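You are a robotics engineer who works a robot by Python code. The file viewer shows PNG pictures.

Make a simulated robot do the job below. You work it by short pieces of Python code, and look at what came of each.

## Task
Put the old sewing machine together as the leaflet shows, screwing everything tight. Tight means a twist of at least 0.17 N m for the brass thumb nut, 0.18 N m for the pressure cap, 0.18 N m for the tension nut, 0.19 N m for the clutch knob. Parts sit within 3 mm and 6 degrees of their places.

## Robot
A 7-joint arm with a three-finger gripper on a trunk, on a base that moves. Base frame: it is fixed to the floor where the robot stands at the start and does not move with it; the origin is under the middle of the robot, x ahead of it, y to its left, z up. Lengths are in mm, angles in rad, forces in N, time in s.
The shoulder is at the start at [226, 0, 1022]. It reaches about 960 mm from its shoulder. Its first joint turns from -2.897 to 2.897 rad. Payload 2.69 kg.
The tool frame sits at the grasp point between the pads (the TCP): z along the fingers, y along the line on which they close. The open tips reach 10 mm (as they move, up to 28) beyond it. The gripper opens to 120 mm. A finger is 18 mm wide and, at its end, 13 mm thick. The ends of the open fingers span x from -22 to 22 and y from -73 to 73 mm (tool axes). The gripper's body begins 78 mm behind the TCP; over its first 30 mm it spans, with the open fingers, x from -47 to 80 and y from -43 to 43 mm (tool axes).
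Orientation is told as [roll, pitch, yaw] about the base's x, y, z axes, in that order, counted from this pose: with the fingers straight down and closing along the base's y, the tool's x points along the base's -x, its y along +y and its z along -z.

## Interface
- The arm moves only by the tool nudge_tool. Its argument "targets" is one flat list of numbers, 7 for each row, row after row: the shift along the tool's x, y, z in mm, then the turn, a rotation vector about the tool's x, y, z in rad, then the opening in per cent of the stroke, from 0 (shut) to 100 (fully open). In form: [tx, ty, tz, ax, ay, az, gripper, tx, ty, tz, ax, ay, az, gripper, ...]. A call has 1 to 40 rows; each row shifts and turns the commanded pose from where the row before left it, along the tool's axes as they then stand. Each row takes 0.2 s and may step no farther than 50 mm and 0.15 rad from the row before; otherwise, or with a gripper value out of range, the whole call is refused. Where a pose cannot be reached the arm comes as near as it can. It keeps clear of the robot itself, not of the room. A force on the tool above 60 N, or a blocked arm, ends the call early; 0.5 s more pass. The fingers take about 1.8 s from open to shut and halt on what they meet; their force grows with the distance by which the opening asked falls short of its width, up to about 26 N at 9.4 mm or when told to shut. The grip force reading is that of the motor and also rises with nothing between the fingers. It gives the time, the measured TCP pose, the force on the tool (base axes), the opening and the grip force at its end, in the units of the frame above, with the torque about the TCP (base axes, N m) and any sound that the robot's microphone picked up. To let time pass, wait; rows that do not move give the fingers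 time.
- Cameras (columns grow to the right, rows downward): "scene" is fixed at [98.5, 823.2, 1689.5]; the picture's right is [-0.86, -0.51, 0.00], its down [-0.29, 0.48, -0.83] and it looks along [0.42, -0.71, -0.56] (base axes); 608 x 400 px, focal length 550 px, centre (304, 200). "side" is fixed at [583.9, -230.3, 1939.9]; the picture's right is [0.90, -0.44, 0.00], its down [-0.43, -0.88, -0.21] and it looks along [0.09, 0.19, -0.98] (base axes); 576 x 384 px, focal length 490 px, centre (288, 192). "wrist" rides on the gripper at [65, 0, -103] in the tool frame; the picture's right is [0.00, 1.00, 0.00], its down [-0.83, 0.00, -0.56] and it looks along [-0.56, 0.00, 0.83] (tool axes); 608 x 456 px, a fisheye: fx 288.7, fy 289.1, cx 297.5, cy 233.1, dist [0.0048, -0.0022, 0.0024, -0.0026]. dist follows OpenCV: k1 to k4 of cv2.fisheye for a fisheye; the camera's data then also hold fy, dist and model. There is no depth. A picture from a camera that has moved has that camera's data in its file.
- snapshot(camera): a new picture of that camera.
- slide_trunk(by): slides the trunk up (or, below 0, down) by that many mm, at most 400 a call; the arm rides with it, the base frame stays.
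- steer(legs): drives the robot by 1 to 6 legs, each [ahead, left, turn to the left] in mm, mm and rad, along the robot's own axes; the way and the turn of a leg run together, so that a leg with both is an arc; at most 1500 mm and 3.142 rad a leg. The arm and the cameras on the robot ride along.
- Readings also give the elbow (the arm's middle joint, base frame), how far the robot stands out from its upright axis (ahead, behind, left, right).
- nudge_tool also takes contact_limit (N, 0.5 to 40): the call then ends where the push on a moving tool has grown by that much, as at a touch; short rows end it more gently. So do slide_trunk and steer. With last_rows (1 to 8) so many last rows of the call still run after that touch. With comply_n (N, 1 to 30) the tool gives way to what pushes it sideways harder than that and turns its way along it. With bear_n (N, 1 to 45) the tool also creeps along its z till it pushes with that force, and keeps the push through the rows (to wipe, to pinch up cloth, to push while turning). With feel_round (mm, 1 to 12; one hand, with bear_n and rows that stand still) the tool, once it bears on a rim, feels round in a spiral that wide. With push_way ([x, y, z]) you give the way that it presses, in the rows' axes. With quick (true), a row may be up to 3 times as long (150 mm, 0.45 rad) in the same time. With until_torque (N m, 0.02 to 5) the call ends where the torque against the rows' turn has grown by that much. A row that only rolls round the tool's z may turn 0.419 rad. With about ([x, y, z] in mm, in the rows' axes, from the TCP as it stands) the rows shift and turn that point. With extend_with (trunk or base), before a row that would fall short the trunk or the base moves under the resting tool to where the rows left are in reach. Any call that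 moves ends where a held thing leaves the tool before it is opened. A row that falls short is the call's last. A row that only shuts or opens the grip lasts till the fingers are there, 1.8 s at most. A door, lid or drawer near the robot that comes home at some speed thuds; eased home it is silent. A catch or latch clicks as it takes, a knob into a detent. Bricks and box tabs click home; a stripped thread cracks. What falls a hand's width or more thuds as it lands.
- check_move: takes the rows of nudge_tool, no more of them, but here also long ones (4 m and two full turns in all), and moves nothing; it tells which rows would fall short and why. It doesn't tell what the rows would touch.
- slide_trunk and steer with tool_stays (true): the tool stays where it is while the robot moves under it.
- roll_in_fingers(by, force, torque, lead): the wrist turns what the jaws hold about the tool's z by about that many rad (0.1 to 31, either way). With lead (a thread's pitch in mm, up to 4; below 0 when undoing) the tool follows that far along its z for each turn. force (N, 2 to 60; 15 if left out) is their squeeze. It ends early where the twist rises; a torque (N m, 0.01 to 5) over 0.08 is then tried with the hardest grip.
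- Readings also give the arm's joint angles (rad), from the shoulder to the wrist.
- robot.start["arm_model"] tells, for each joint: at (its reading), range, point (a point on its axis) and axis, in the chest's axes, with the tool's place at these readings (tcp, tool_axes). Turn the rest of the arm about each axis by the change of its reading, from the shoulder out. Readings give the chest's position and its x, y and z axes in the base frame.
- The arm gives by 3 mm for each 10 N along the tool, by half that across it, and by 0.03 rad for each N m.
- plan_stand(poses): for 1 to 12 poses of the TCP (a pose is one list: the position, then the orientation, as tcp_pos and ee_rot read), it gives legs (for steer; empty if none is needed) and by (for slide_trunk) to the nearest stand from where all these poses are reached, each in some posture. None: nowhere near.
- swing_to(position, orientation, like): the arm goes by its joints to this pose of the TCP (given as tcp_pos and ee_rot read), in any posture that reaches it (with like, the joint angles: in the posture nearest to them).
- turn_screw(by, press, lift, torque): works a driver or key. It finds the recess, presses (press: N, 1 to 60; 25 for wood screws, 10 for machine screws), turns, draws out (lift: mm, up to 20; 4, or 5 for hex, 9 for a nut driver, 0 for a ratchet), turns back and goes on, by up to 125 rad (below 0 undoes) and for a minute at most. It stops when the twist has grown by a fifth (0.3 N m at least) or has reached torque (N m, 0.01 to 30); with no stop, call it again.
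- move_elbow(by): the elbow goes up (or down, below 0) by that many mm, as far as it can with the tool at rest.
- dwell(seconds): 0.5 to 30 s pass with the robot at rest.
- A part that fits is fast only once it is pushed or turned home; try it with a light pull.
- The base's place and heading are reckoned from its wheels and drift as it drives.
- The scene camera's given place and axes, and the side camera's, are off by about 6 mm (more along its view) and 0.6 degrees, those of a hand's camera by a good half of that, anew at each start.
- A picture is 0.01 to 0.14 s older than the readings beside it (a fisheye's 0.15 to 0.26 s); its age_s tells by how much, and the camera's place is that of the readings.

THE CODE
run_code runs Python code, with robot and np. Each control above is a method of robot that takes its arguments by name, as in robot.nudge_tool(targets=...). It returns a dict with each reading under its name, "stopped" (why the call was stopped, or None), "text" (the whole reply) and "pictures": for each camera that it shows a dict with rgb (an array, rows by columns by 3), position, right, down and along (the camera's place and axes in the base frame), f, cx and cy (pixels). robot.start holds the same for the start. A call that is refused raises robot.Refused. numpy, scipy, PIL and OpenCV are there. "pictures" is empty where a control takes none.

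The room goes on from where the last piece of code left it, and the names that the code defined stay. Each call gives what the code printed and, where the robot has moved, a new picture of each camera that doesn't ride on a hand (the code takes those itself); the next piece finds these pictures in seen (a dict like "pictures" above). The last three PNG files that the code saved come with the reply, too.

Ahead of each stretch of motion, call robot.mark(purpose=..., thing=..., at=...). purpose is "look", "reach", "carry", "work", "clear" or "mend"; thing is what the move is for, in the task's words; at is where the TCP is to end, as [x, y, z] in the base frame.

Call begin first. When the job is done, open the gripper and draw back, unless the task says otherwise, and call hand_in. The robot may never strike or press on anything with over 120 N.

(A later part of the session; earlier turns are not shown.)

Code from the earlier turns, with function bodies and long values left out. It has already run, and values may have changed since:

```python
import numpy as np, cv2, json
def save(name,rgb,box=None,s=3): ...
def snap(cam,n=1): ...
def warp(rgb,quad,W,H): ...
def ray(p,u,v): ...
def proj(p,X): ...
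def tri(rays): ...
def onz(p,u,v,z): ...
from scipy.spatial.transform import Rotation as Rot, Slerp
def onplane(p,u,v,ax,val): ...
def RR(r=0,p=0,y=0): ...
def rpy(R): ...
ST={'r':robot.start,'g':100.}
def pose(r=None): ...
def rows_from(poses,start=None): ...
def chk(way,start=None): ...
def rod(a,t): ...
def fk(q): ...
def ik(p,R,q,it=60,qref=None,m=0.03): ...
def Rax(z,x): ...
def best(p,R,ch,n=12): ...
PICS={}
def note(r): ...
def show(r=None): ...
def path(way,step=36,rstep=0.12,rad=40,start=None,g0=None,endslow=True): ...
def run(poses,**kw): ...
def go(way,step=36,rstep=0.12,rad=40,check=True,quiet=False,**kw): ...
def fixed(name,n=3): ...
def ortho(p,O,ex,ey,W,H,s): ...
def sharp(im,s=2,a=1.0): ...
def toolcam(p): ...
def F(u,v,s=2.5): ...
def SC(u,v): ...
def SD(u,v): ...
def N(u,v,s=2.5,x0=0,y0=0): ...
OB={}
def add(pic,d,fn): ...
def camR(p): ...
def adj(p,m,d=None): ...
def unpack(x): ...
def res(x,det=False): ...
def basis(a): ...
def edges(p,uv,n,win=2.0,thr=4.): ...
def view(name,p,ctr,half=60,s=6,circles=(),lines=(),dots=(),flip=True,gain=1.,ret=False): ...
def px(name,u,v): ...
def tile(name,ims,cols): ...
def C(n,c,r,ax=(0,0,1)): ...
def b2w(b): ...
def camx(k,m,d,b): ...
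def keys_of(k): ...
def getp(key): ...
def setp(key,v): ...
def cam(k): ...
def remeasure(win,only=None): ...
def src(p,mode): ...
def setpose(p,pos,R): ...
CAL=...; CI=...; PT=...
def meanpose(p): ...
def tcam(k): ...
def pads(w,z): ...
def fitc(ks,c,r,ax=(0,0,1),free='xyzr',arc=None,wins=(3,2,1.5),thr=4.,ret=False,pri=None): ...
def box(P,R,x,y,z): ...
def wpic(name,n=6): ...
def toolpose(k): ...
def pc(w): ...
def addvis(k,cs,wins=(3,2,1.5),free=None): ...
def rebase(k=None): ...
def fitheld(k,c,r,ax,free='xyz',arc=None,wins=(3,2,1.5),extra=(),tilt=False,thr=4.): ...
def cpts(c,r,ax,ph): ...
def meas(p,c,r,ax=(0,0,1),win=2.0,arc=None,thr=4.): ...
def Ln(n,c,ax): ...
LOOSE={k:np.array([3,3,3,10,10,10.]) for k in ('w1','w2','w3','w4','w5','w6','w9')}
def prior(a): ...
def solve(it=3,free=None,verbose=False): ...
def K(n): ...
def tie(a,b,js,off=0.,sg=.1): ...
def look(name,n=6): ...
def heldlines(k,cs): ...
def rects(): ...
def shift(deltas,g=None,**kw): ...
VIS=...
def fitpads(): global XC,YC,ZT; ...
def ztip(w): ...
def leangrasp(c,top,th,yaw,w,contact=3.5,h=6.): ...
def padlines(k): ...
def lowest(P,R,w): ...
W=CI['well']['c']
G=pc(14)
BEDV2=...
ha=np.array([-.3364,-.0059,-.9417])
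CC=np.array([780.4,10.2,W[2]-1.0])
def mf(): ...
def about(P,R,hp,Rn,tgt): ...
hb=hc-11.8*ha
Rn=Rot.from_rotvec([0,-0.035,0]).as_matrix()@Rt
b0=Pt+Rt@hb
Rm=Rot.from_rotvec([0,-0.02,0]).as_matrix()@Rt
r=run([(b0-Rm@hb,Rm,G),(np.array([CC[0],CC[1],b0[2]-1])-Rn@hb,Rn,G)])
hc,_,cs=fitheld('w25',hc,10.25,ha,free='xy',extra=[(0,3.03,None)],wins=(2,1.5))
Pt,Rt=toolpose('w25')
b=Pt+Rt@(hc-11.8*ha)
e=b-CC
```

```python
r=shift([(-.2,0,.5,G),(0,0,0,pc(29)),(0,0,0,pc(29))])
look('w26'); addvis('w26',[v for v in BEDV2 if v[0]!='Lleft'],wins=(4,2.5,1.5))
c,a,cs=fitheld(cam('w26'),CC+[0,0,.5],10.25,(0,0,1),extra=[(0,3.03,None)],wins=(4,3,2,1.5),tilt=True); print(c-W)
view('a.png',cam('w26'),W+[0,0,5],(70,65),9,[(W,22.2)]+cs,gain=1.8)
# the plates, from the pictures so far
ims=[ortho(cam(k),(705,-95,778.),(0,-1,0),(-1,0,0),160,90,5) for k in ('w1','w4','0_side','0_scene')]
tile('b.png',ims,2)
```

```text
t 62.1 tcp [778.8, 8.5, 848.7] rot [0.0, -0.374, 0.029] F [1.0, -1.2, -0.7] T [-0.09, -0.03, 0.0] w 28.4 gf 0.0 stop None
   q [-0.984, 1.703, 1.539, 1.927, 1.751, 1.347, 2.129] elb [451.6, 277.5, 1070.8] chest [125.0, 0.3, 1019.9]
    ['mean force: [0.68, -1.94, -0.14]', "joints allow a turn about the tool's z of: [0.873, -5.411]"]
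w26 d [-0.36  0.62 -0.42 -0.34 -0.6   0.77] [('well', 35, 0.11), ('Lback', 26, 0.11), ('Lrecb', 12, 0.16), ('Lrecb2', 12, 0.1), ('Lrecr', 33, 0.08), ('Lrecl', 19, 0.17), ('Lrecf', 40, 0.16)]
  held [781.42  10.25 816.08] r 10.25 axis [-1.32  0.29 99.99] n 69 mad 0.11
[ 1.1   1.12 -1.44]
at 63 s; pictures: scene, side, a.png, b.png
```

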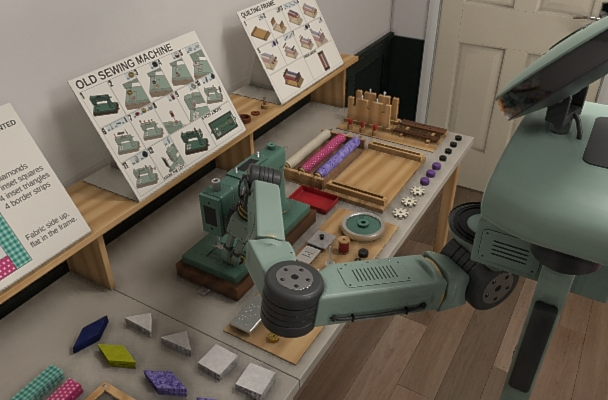

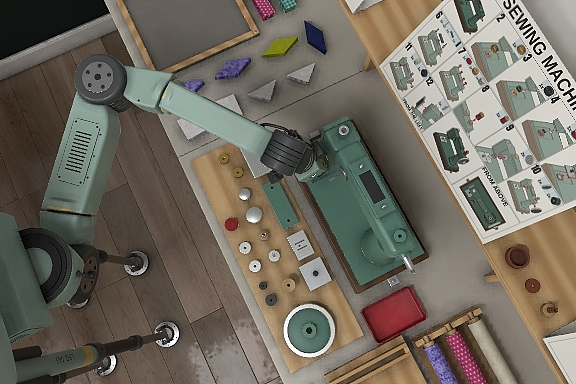

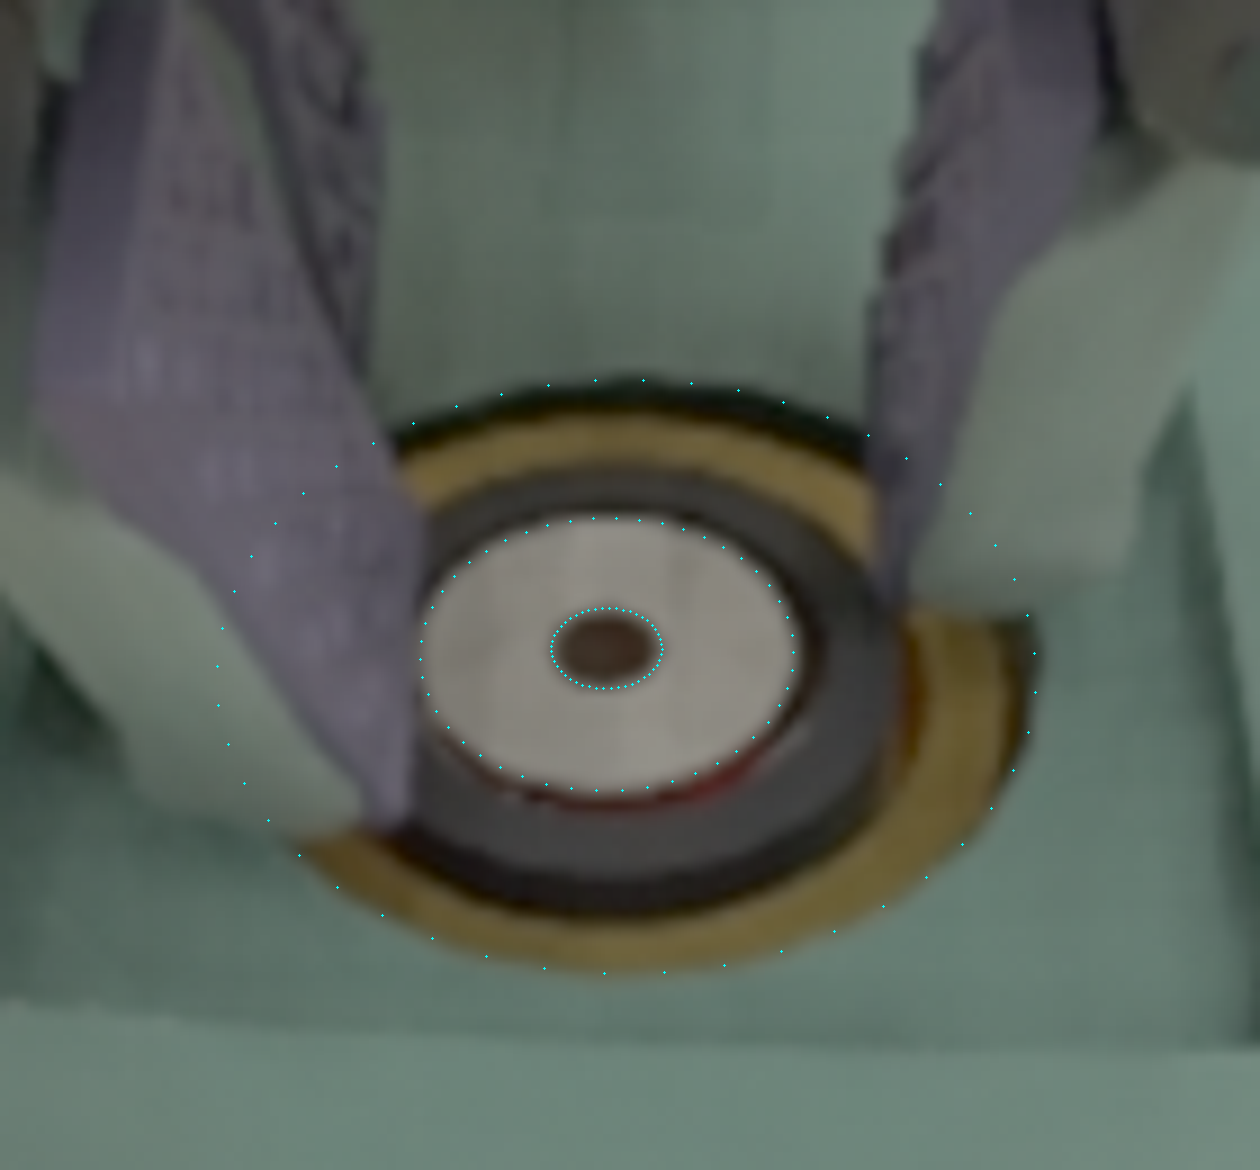

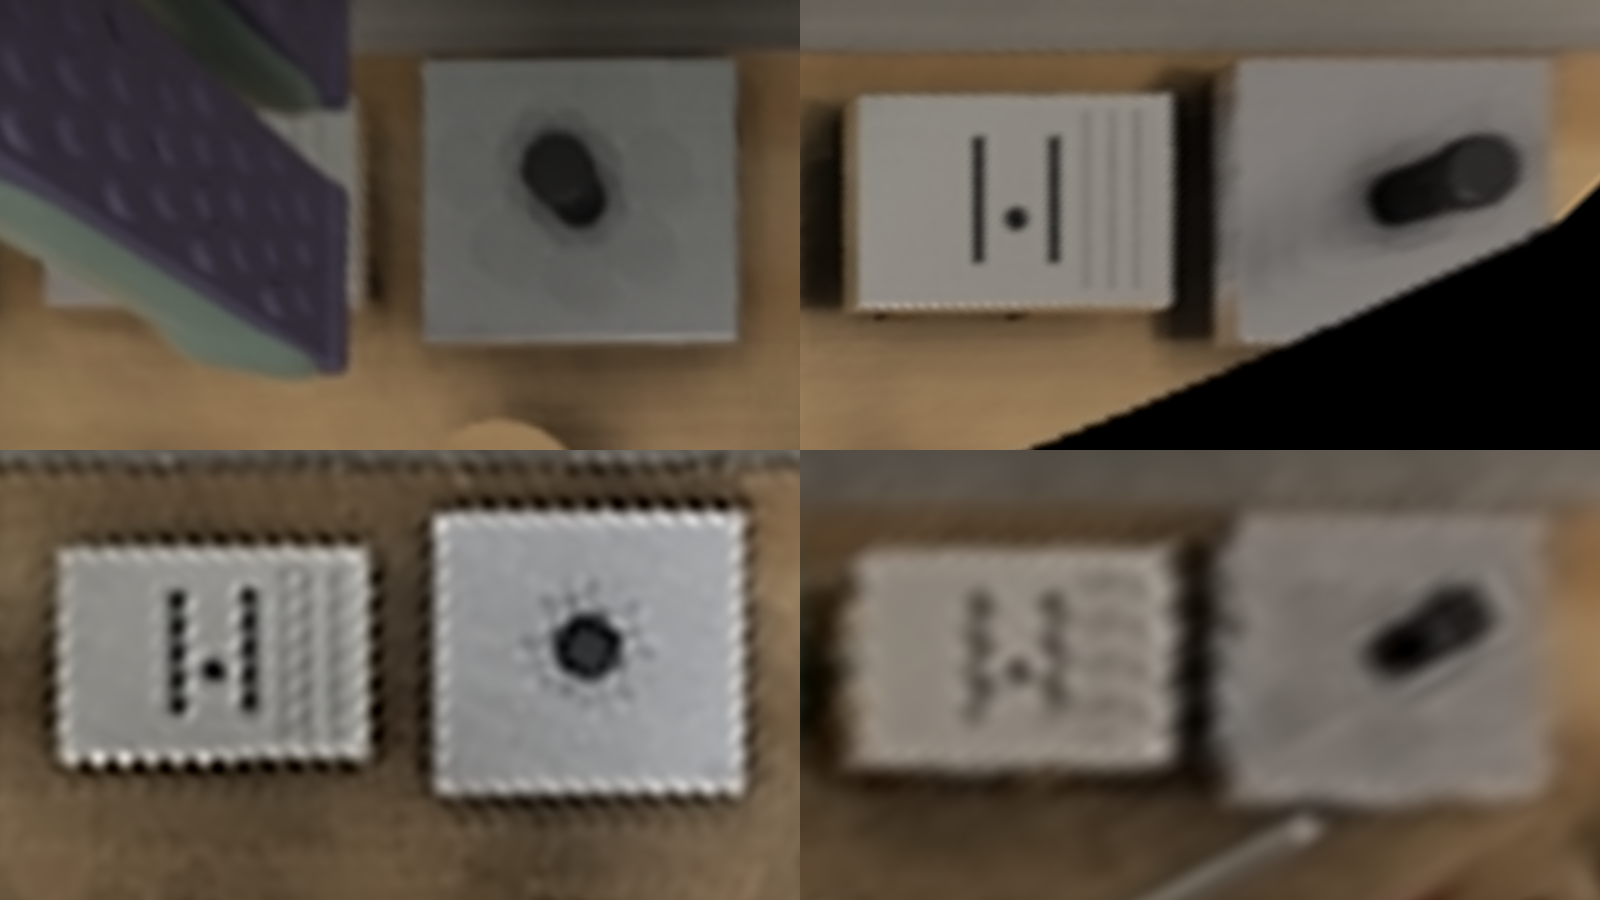

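```python
sd=solve(2); fitpads(); print(CAL['m'],PT['slideknob'],PT['nhole'],CI['well']['c'])
kn=PT['slideknob'].copy()
P,R=leangrasp(kn,kn[2],0.41,0.,9.5,contact=5.5,h=6.8)
robot.mark(purpose='reach',thing='slide plate',at=list(P))
rebase('w26'); P0,R0_=ST['cmd']
go([(P0+[-4,0,12],R0_,pc(29)),(P0+[-70,0,45],R,pc(29)),(P+[8,25,75],R,pc(24)),(P+[0,0,18],R,pc(24))],rad=45)
look('w27')
save('a.png',PICS['w27']['rgb'][::-1,::-1],None,2.5)
view('b.png',cam('w27'),kn+[0,0,-10],(110,90),7,[(kn,4.75)],padlines('w27'),gain=1.5)
```

```text
pads [-0.72  0.3  25.93  1.6 ] rms 0.36
[-2.87  0.46  2.11 -0.99  9.59 -3.45] [ 664.62 -211.59  789.88] [ 661.43 -137.69  779.07] [780.22   8.94 817.84]
t 65.5 tcp [662.8, -213.4, 826.7] rot [0.005, -0.409, 0.002] F [0.3, 0.5, 0.1] T [0.0, 0.03, -0.03] w 23.7 gf 0.0 stop None
   q [-0.518, 1.792, 1.625, 2.152, 1.826, 1.443, 1.463] elb [548.3, 142.8, 1093.3] chest [126.1, -0.6, 1019.0]
    ["joints allow a turn about the tool's z of: [1.571, -4.712]"]
   err [ 1.5  -1.51 -0.11] [4.59 1.   3.99]
at 66 s; pictures: scene, side, a.png, b.png
```

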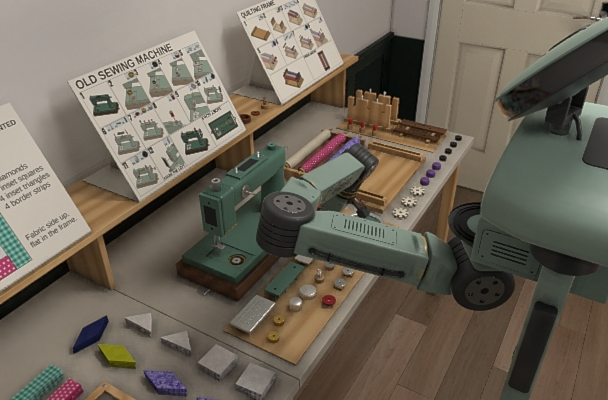

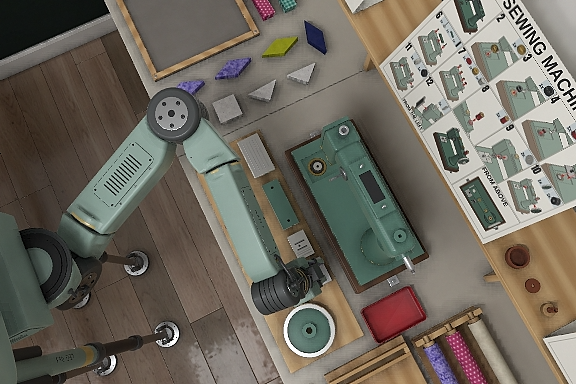

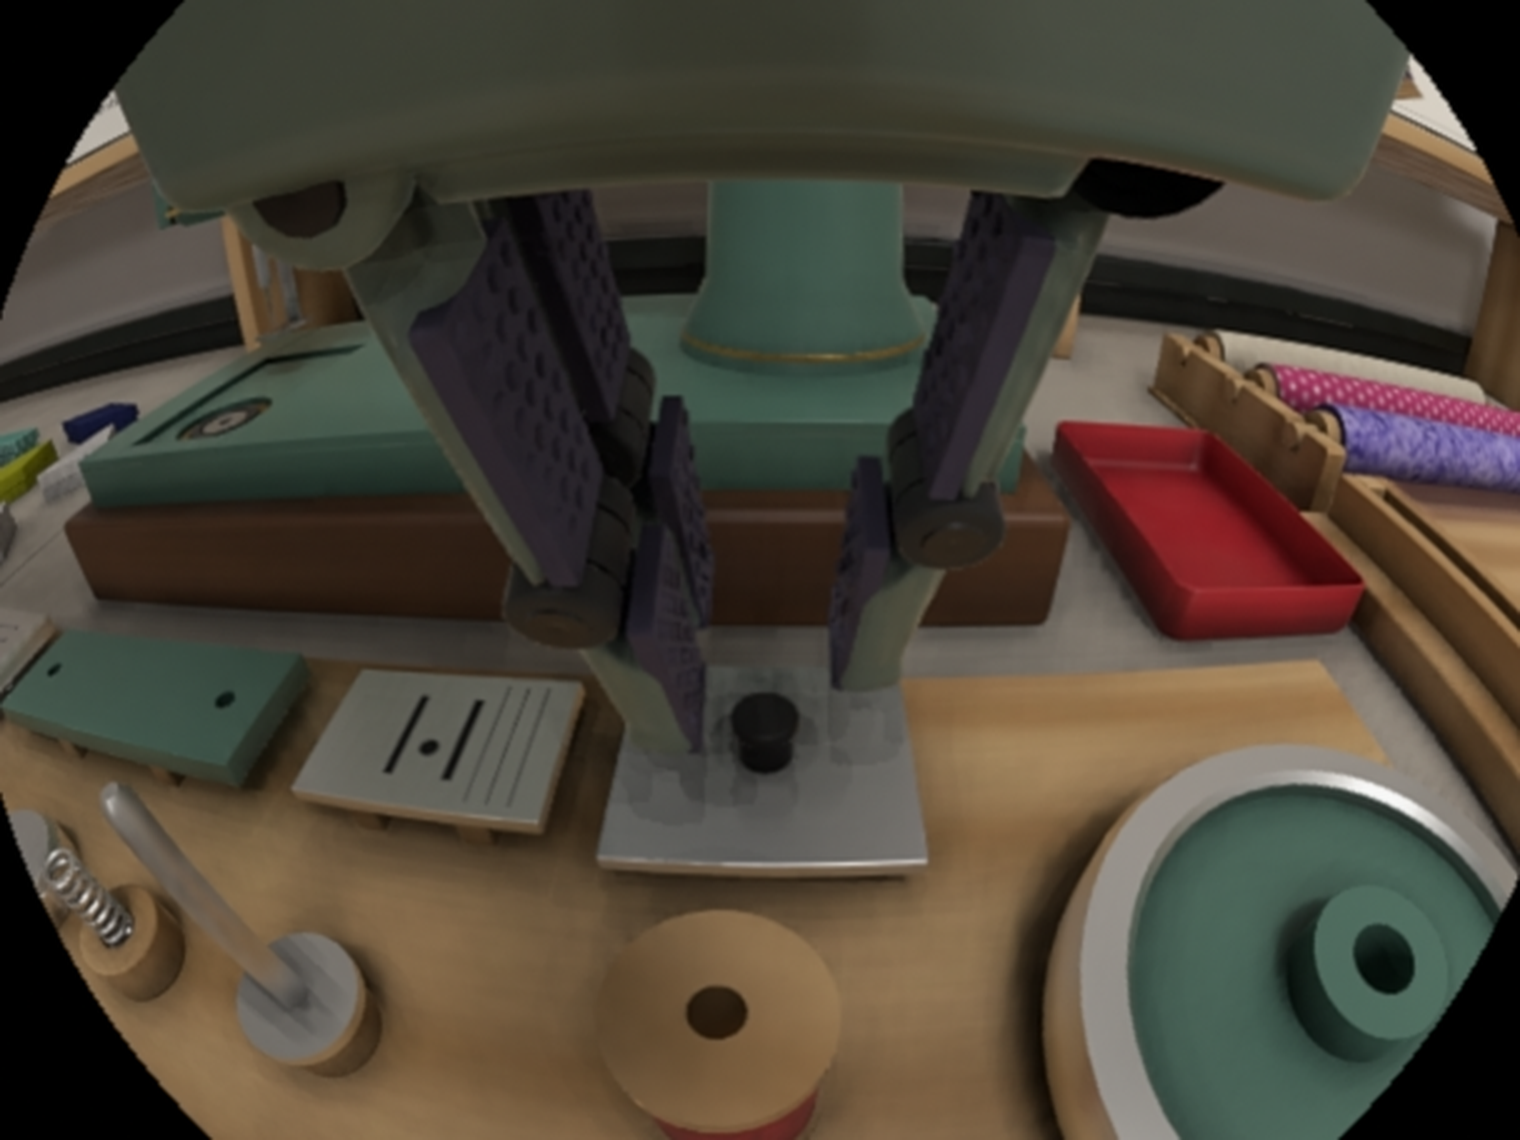

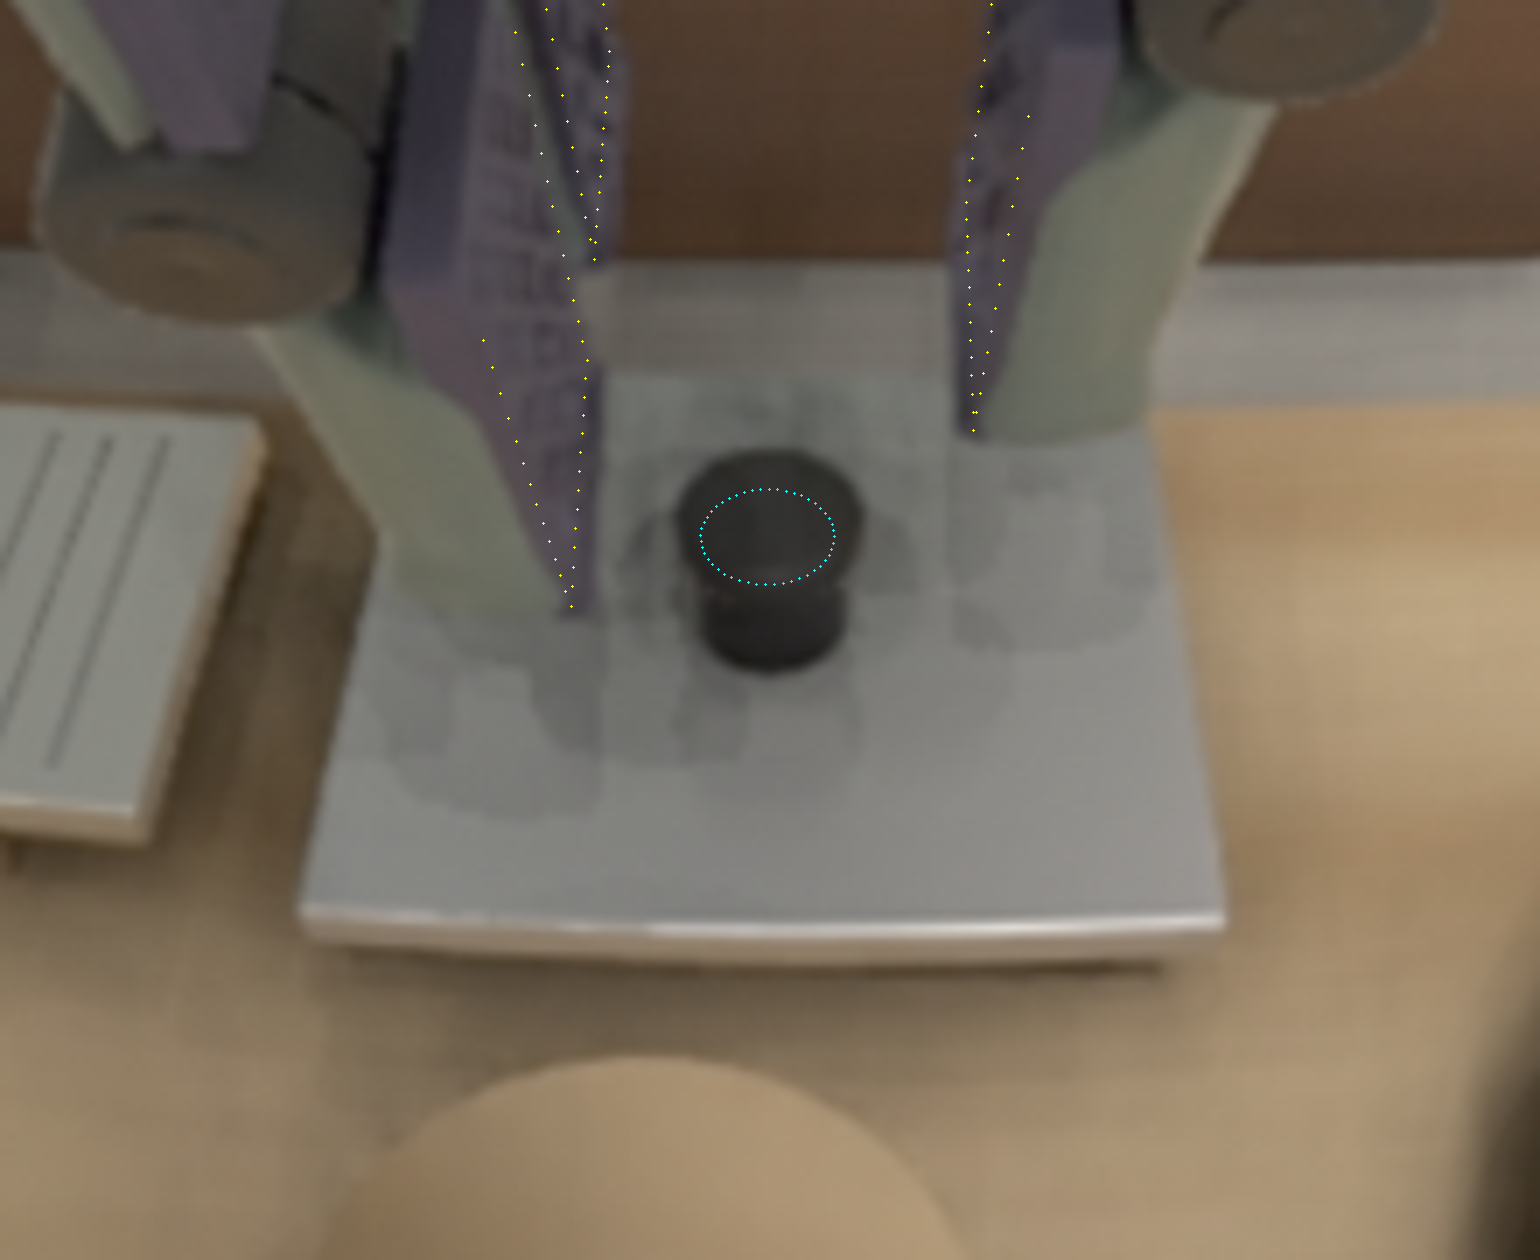

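```python
C('knob',kn+[0.5,0,1.5],6.5); C('knob_b',[kn[0]+.5,kn[1],779],5.5); tie('knob_b','knob',[0,1],0,.05)
OB.pop('slideknob',None)
Ln('Sf',(638,0,779),1);Ln('Sb',(694,0,779),1);Ln('Sl',(0,-180.5,779),0);Ln('Sr',(0,-242.5,779),0)
Ln('Nf',(645,0,779),1);Ln('Nb',(687,0,779),1);Ln('Nl',(0,-106.5,779),0);Ln('Nr',(0,-168.5,779),0)
for n in ('Sb','Sl','Sr','knob_b'): tie(n,'Sf',[2])
for n in ('Nb','Nl','Nr','nhole'): tie(n,'Nf',[2])
C('pin_o',[594.5,-134,780],12); C('rim_i',CI['hub_h']['c']+[0,0,-6],49)
add('w27',{'nhole':(429,747),'coverh2':(225,699),'coverh1':(54,669),'spool':(716,1012),'wheel':(1384,959),'pspring':(62,869),'pintop':(114,797),'bedc':(80,460)},F)
add('w1',{'pintop':(1288,415),'pspring':(1334,396)},N); add('0_scene',{'pintop':(850,582)},lambda u,v:(160+u/5,130+v/5))
PT['pintop']=tri([ray(cam(k),*uv) for k,uv in OB['pintop'].items()])[0]
solve(5,lambda a:a==('d','w27') or a in (('p','pintop'),('p','pspring'))); print(CAL['d']['w27'],PT['pintop'],PT['pspring'])
def plines():
    out=[]
    for a in 'SN':
        f,b,l,r=[CI[a+s]['c'] for s in 'fblr']; z=f[2]; out.append([(f[0],l[1],z),(b[0],l[1],z),(b[0],r[1],z),(f[0],r[1],z),(f[0],l[1],z)])
    return out
al=[(CI[n]['c'],CI[n]['r']) for n in ('knob','knob_b','pin_o','spool_o','spool_h','hub_o','hub_h','rim_i','cov1','cov2')]
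view('a.png',cam('w27'),(440,110),(165,110),5,al,plines(),gain=1.4)
view('b.png',cam('w27'),(160,110),(160,110),5,al,plines(),gain=1.4)
view('c.png',cam('w1'),(400,170),(165,100),5,al,plines(),gain=1.4)
```

```text
[-0.99  0.05  0.06 -1.48  1.07  0.64] [ 595.68 -132.14  836.51] [595.68 -78.04 800.66]
at 66 s; pictures: a.png, b.png, c.png
```

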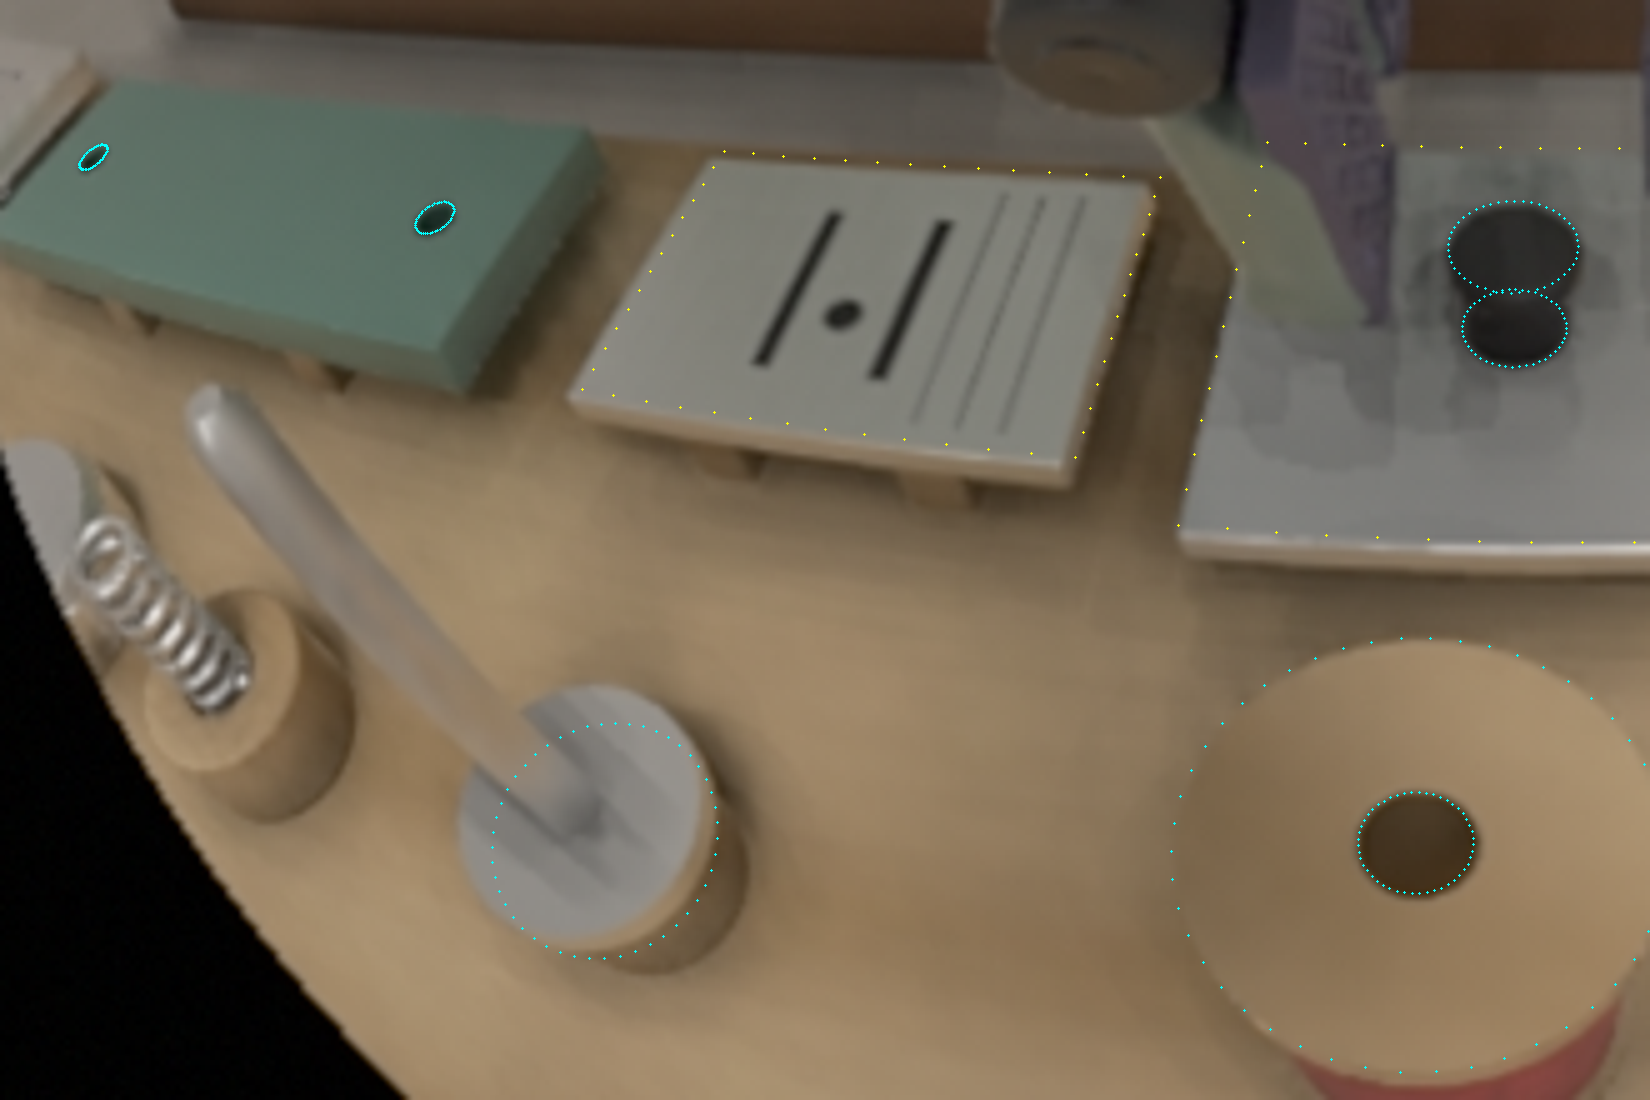

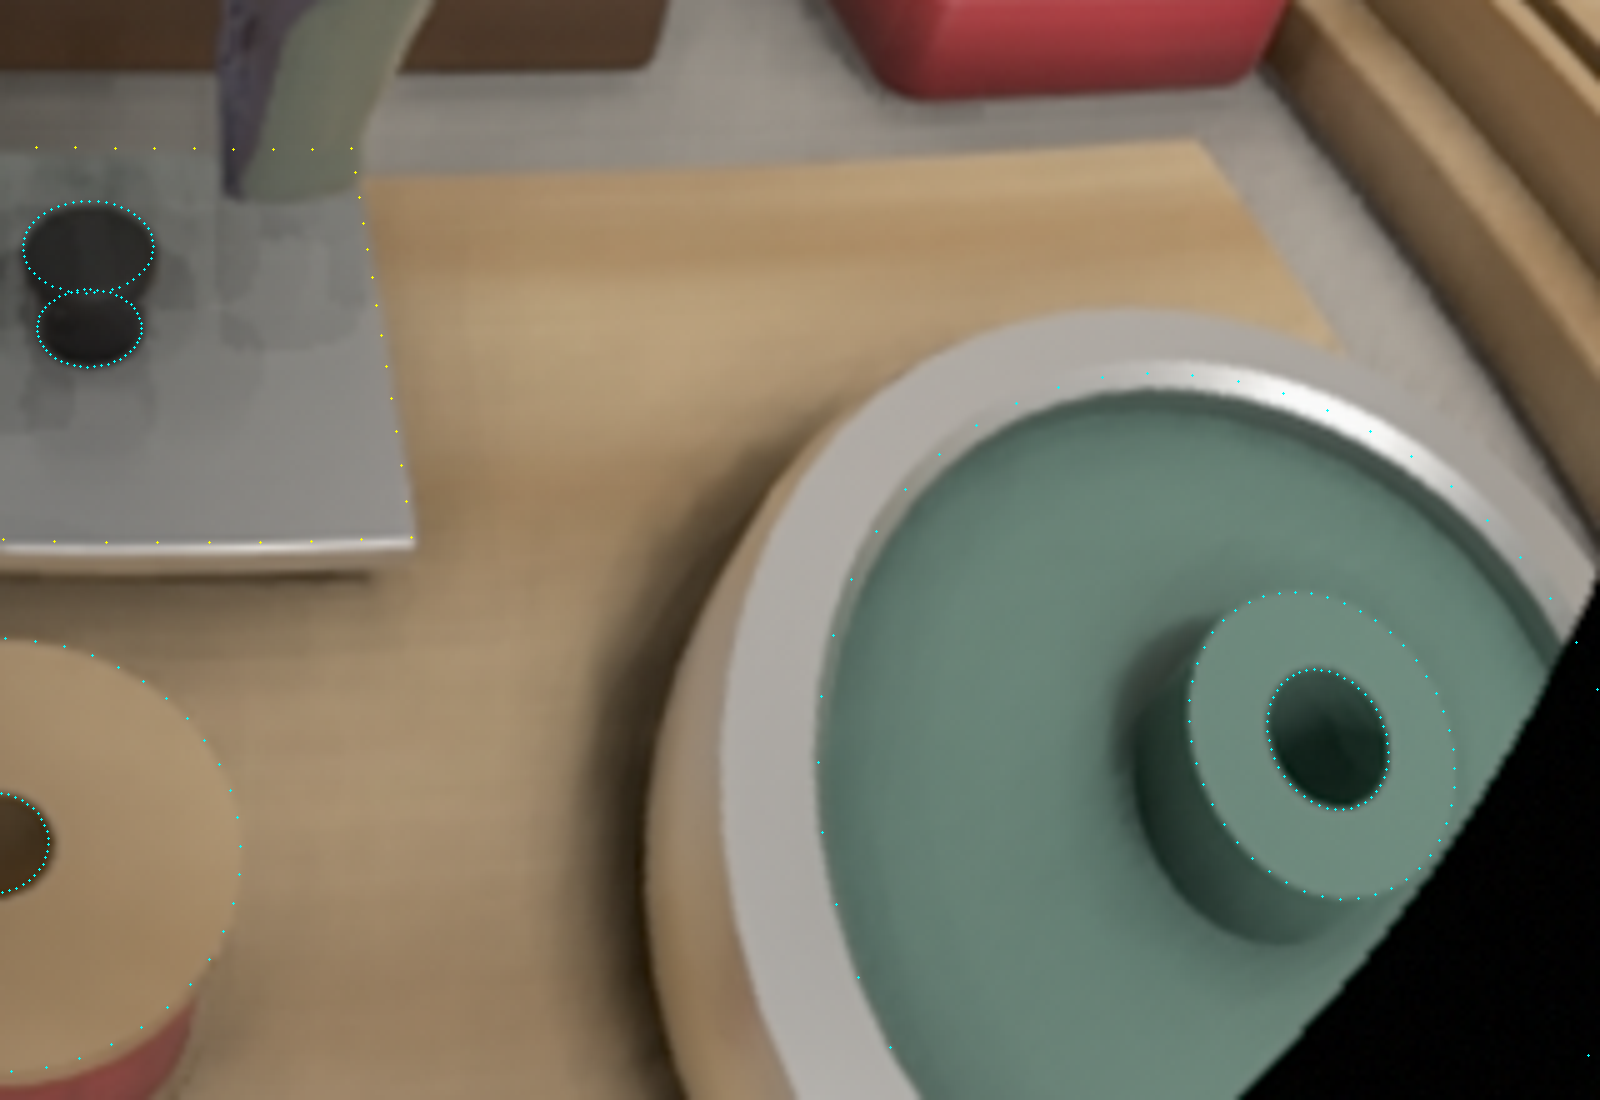

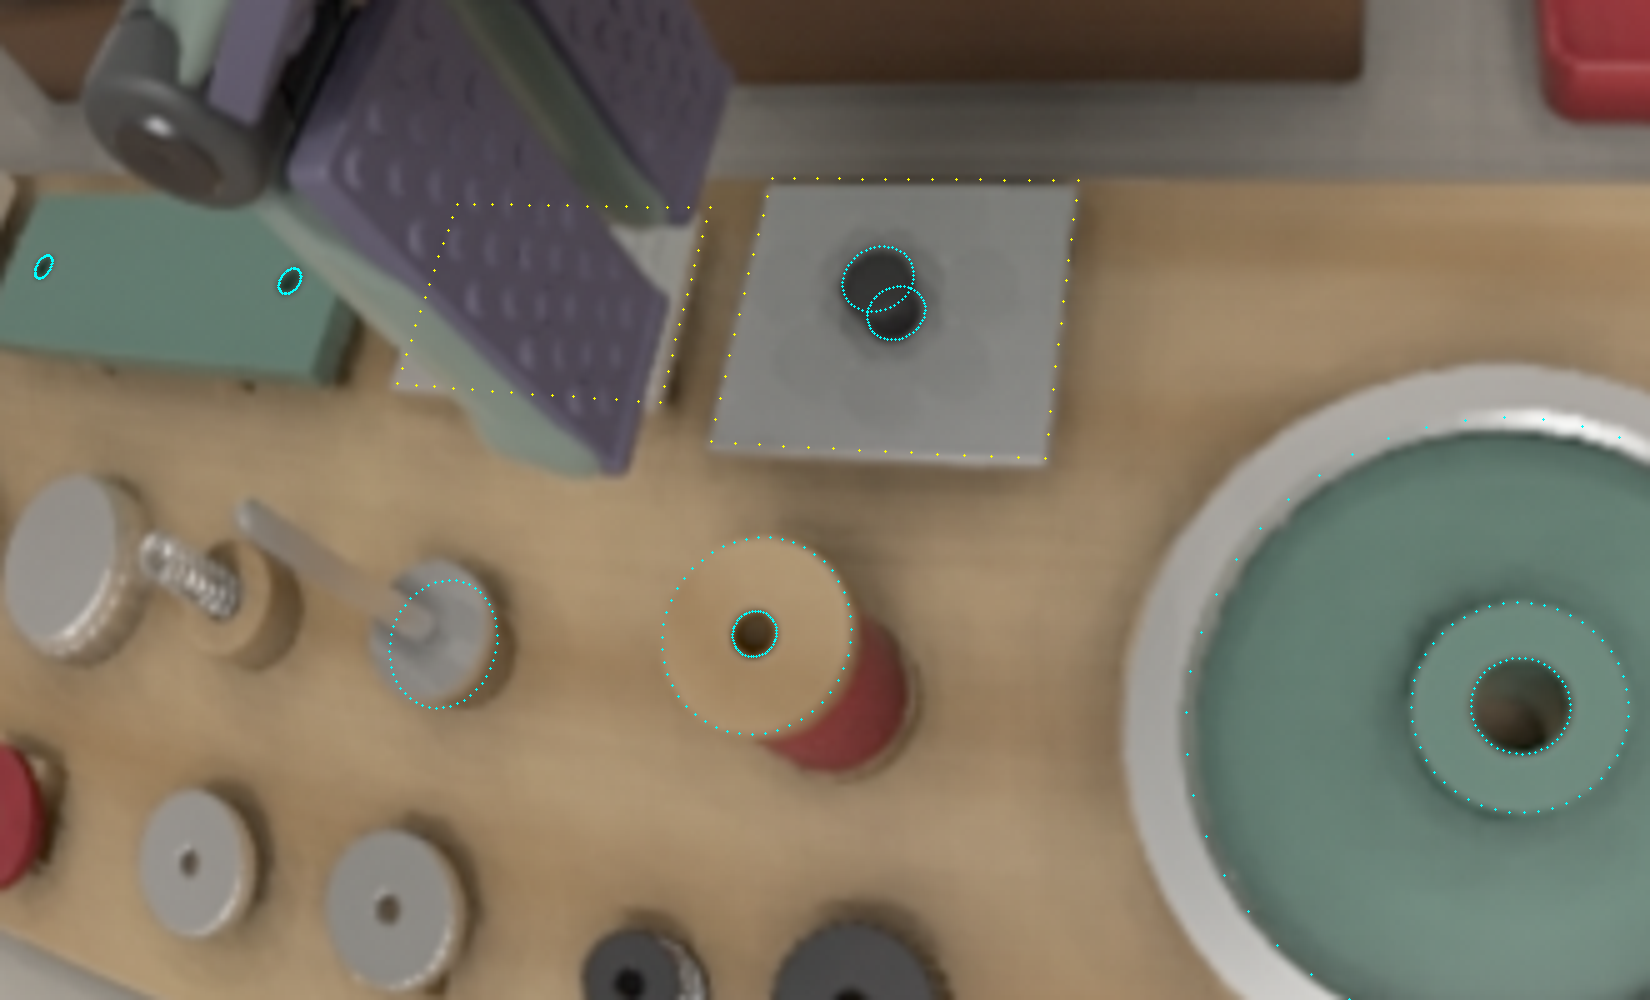

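```python
CI['pin_o']['c']=np.array([595.6,-132.5,783.5]); tie('pin_o','pintop',[0,1],0,.3)
for n in 'Nf Nb Sf Sb'.split(): CI[n]['c'][0]-=1
VIS+=[('w27',c,None) for c in ('spool_h','hub_h','hub_o','cov1','cov2')]+[('w27','spool_o',(180,130)),('w27','pin_o',[(0,110)]),('w1','pin_o',(0,120)),('w27','knob',(180,90)),('w1','knob',(180,90)),('w27','knob_b',(0,70)),('w1','knob_b',(0,60)),
 ('w27','Sb',(-222,-202)),('w27','Sl',(640,668)),('w27','Sr',(640,683)),('w1','Sb',(-240,-183)),('w1','Sl',(640,690)),('w1','Sr',(640,690)),('w1','Sf',(-240,-183)),('w27','Sf',(-240,-183)),
 ('w27','Nb',(-166,-110)),('w27','Nf',(-166,-110)),('w27','Nl',(647,683)),('w27','Nr',(647,683)),('w4','Nb',(-166,-110)),('w4','Nr',(647,683)),('w4','Nl',(647,683)),('w4','Nf',(-166,-110)),('w4','Sb',(-235,-185)),('w27','well',None)]
new=lambda k,c:k=='w27' or c[0] in 'SN' or c in('knob','knob_b','pin_o')
for win in (3,2,1.5): remeasure(win,new); sd=solve(3,verbose=win<2)
print(CAL['m'],sd['m'],CAL['d']['w27']); fitpads()
for n in 'knob knob_b Sf Sb Sl Sr Nf Nb Nl Nr pin_o spool_o spool_h hub_o hub_h cov1 cov2 well Lrecf Lrecb Lrecl Lrecr'.split(): print(n,CI[n]['c'],round(CI[n]['r'],2))
print(PT['pintop'],PT['pspring'])
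```

```text
[('w19', 'bob_b', 12, 0.63), ('w22', 'Lleft', 26, 1.0), ('w27', 'bedc', 2, 1.14)]
[-2.97  0.51  1.88 -1.45  9.29 -3.49] [0.38 1.33 1.01 0.99 0.97 0.76] [-0.87  0.36 -0.36  0.66 -0.89 -0.25]
pads [-0.69  0.16 25.68  1.59] rms 0.36
knob [ 664.46 -211.45  791.56] 6.64
knob_b [ 664.46 -211.44  779.81] 5.38
Sf [636.2    0.   779.78] 0.0
Sb [692.48   0.   779.76] 0.0
Sl [   0.   -180.43  779.78] 0.0
Sr [   0.   -242.46  779.77] 0.0
Nf [642.85   0.   780.06] 0.0
Nb [685.27   0.   780.05] 0.0
Nl [   0.   -105.57  780.15] 0.0
Nr [   0.   -168.78  779.89] 0.0
pin_o [ 596.14 -131.59  782.41] 13.0
spool_o [ 596.47 -207.63  807.16] 15.03
spool_h [ 596.45 -207.63  807.19] 3.67
hub_o [ 593.49 -318.63  793.98] 15.98
hub_h [ 593.51 -318.64  794.03] 7.31
cov1 [663.86  18.73 784.18] 3.15
cov2 [664.09 -71.35 784.16] 3.07
well [780.     8.74 818.29] 22.24
Lrecf [751.05   0.   822.08] 0.0
Lrecb [853.31   0.   822.09] 0.0
Lrecl [  0.    40.95 822.18] 0.0
Lrecr [  0.   -23.41 822.18] 0.0
[ 596.   -131.61  836.32] [595.84 -78.19 801.09]
at 66 s; pictures: none, as the robot has not moved
```

```python
kn=CI['knob']['c']; P,R=leangrasp(kn,kn[2],0.38,0.,13,contact=5.7,h=6.6); print(lowest(P,R,20))
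rebase('w27'); G=pc(7)
go([(P+[0,0,6],R,pc(23)),(P,R,pc(22))],step=9,rad=4)
look('w28')
addvis('w28',[('knob',(180,90)),('knob_b',(0,60)),('Sf',(-240,-183)),('Sr',(640,670)),('Nb',(-150,-110)),('Nl',(647,683)),('Nf',(-166,-110)),'cov2',('pin_o',(0,110))],wins=(4,2.5,1.5))
Pt,Rt=toolpose('w28'); print(P-Pt,Rot.from_matrix(R@Rt.T).as_rotvec()*1000,lowest(Pt,Rt,22),mf())
view('a.png',cam('w28'),kn+[0,0,-10],(110,90),6,[(CI[n]['c'],CI[n]['r']) for n in ('knob','knob_b')],padlines('w28')+plines(),gain=1.5)
```

```text
779.6104064133651
t 67.3 tcp [661.8, -210.6, 813.6] rot [0.002, -0.383, 0.001] F [0.0, 1.1, 4.7] T [0.14, 0.03, 0.02] w 23.0 gf 0.3 stop None
   q [-0.52, 1.754, 1.644, 2.142, 1.841, 1.44, 1.477] elb [552.9, 146.7, 1087.2] chest [124.9, -0.1, 1020.9]
    ["joints allow a turn about the tool's z of: [1.571, -4.712]"]
   err [0.27 1.01 3.11] [ 1.86 -3.    1.74]
w28 d [ 1.16  2.48 -0.13 -8.9   0.74 -0.04] [('knob', 18, 0.09), ('knob_b', 9, 0.26), ('Sf', 36, 0.49), ('Sr', 24, 0.15), ('Nb', 29, 0.21), ('Nl', 25, 1.01), ('Nf', 32, 0.95), ('cov2', 12, 0.19), ('pin_o', 49, 0.68)]
[-1.3  -3.01 -2.77] [ 6.02  2.32 -1.96] 782.1255995759226 [-0.06  0.6   4.36]
at 68 s; pictures: scene, side, a.png
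```

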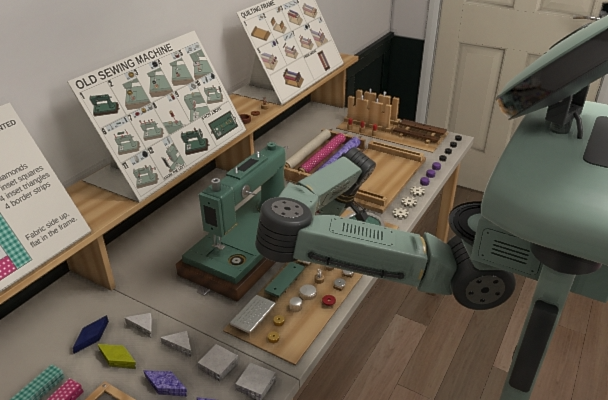

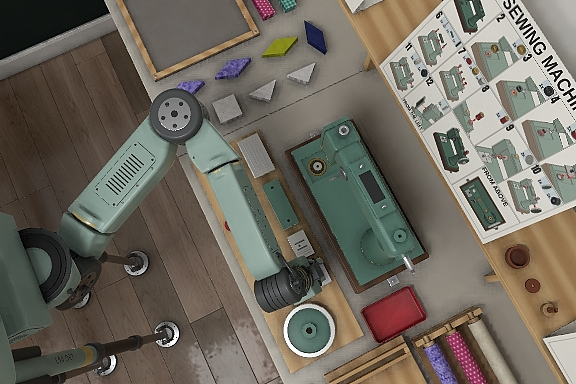

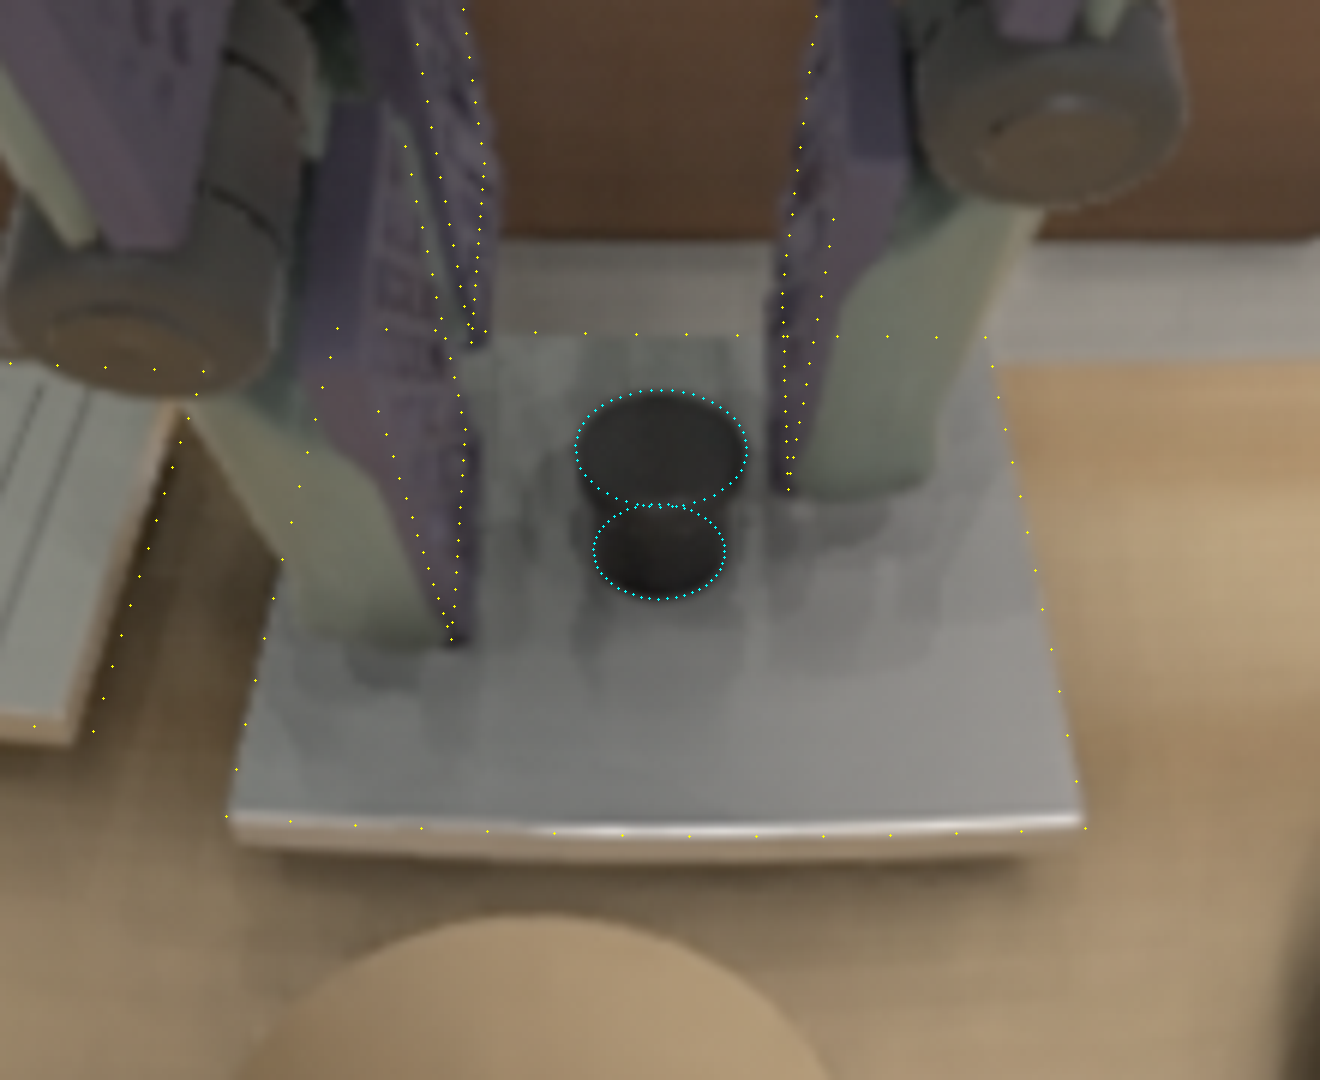

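```python
VIS[:]=[v for v in VIS if v[0]!='w28']; CAL['d']['w28']=np.zeros(6); LOOSE['w28']=np.array([1.5,1.5,1.5,4,4,4.])
al=[(CI[n]['c'],CI[n]['r']) for n in ('knob','knob_b','pin_o','spool_o','spool_h','hub_o','hub_h','cov1','cov2')]
view('a.png',cam('w28'),(304,120),(300,120),3,al,plines(),gain=1.4)
addvis('w28',['cov2','spool_h',('spool_o',(180,80)),('hub_o',(0,80)),('pin_o',(0,110)),('Nb',(-150,-110)),('Nl',(647,683))],wins=(6,4,2.5,1.5))
Pt,Rt=toolpose('w28'); print(P-Pt,Rot.from_matrix(R@Rt.T).as_rotvec()*1000,lowest(Pt,Rt,22))
fitc('w28',kn,6.64,free='xy',arc=(180,90),wins=(6,4,2)); print(kn)
view('b.png',cam('w28'),(304,120),(300,120),3,al,plines(),gain=1.4)
```

```text
w28 d [ 0.03 -0.01 -0.54 -0.53 -1.99  0.  ] [('cov2', 12, 0.09), ('spool_h', 38, 0.16), ('spool_o', 39, 0.11), ('hub_o', 37, 0.07), ('pin_o', 46, 0.17), ('Nb', 28, 0.09), ('Nl', 24, 0.05)]
[-0.37 -1.11 -2.65] [-2.36  5.07 -2.  ] 782.0703844878975
  circle [ 663.33 -213.12  791.56] r 6.64 n 18 mad 0.09
[ 664.46 -211.45  791.56]
at 68 s; pictures: a.png, b.png
```

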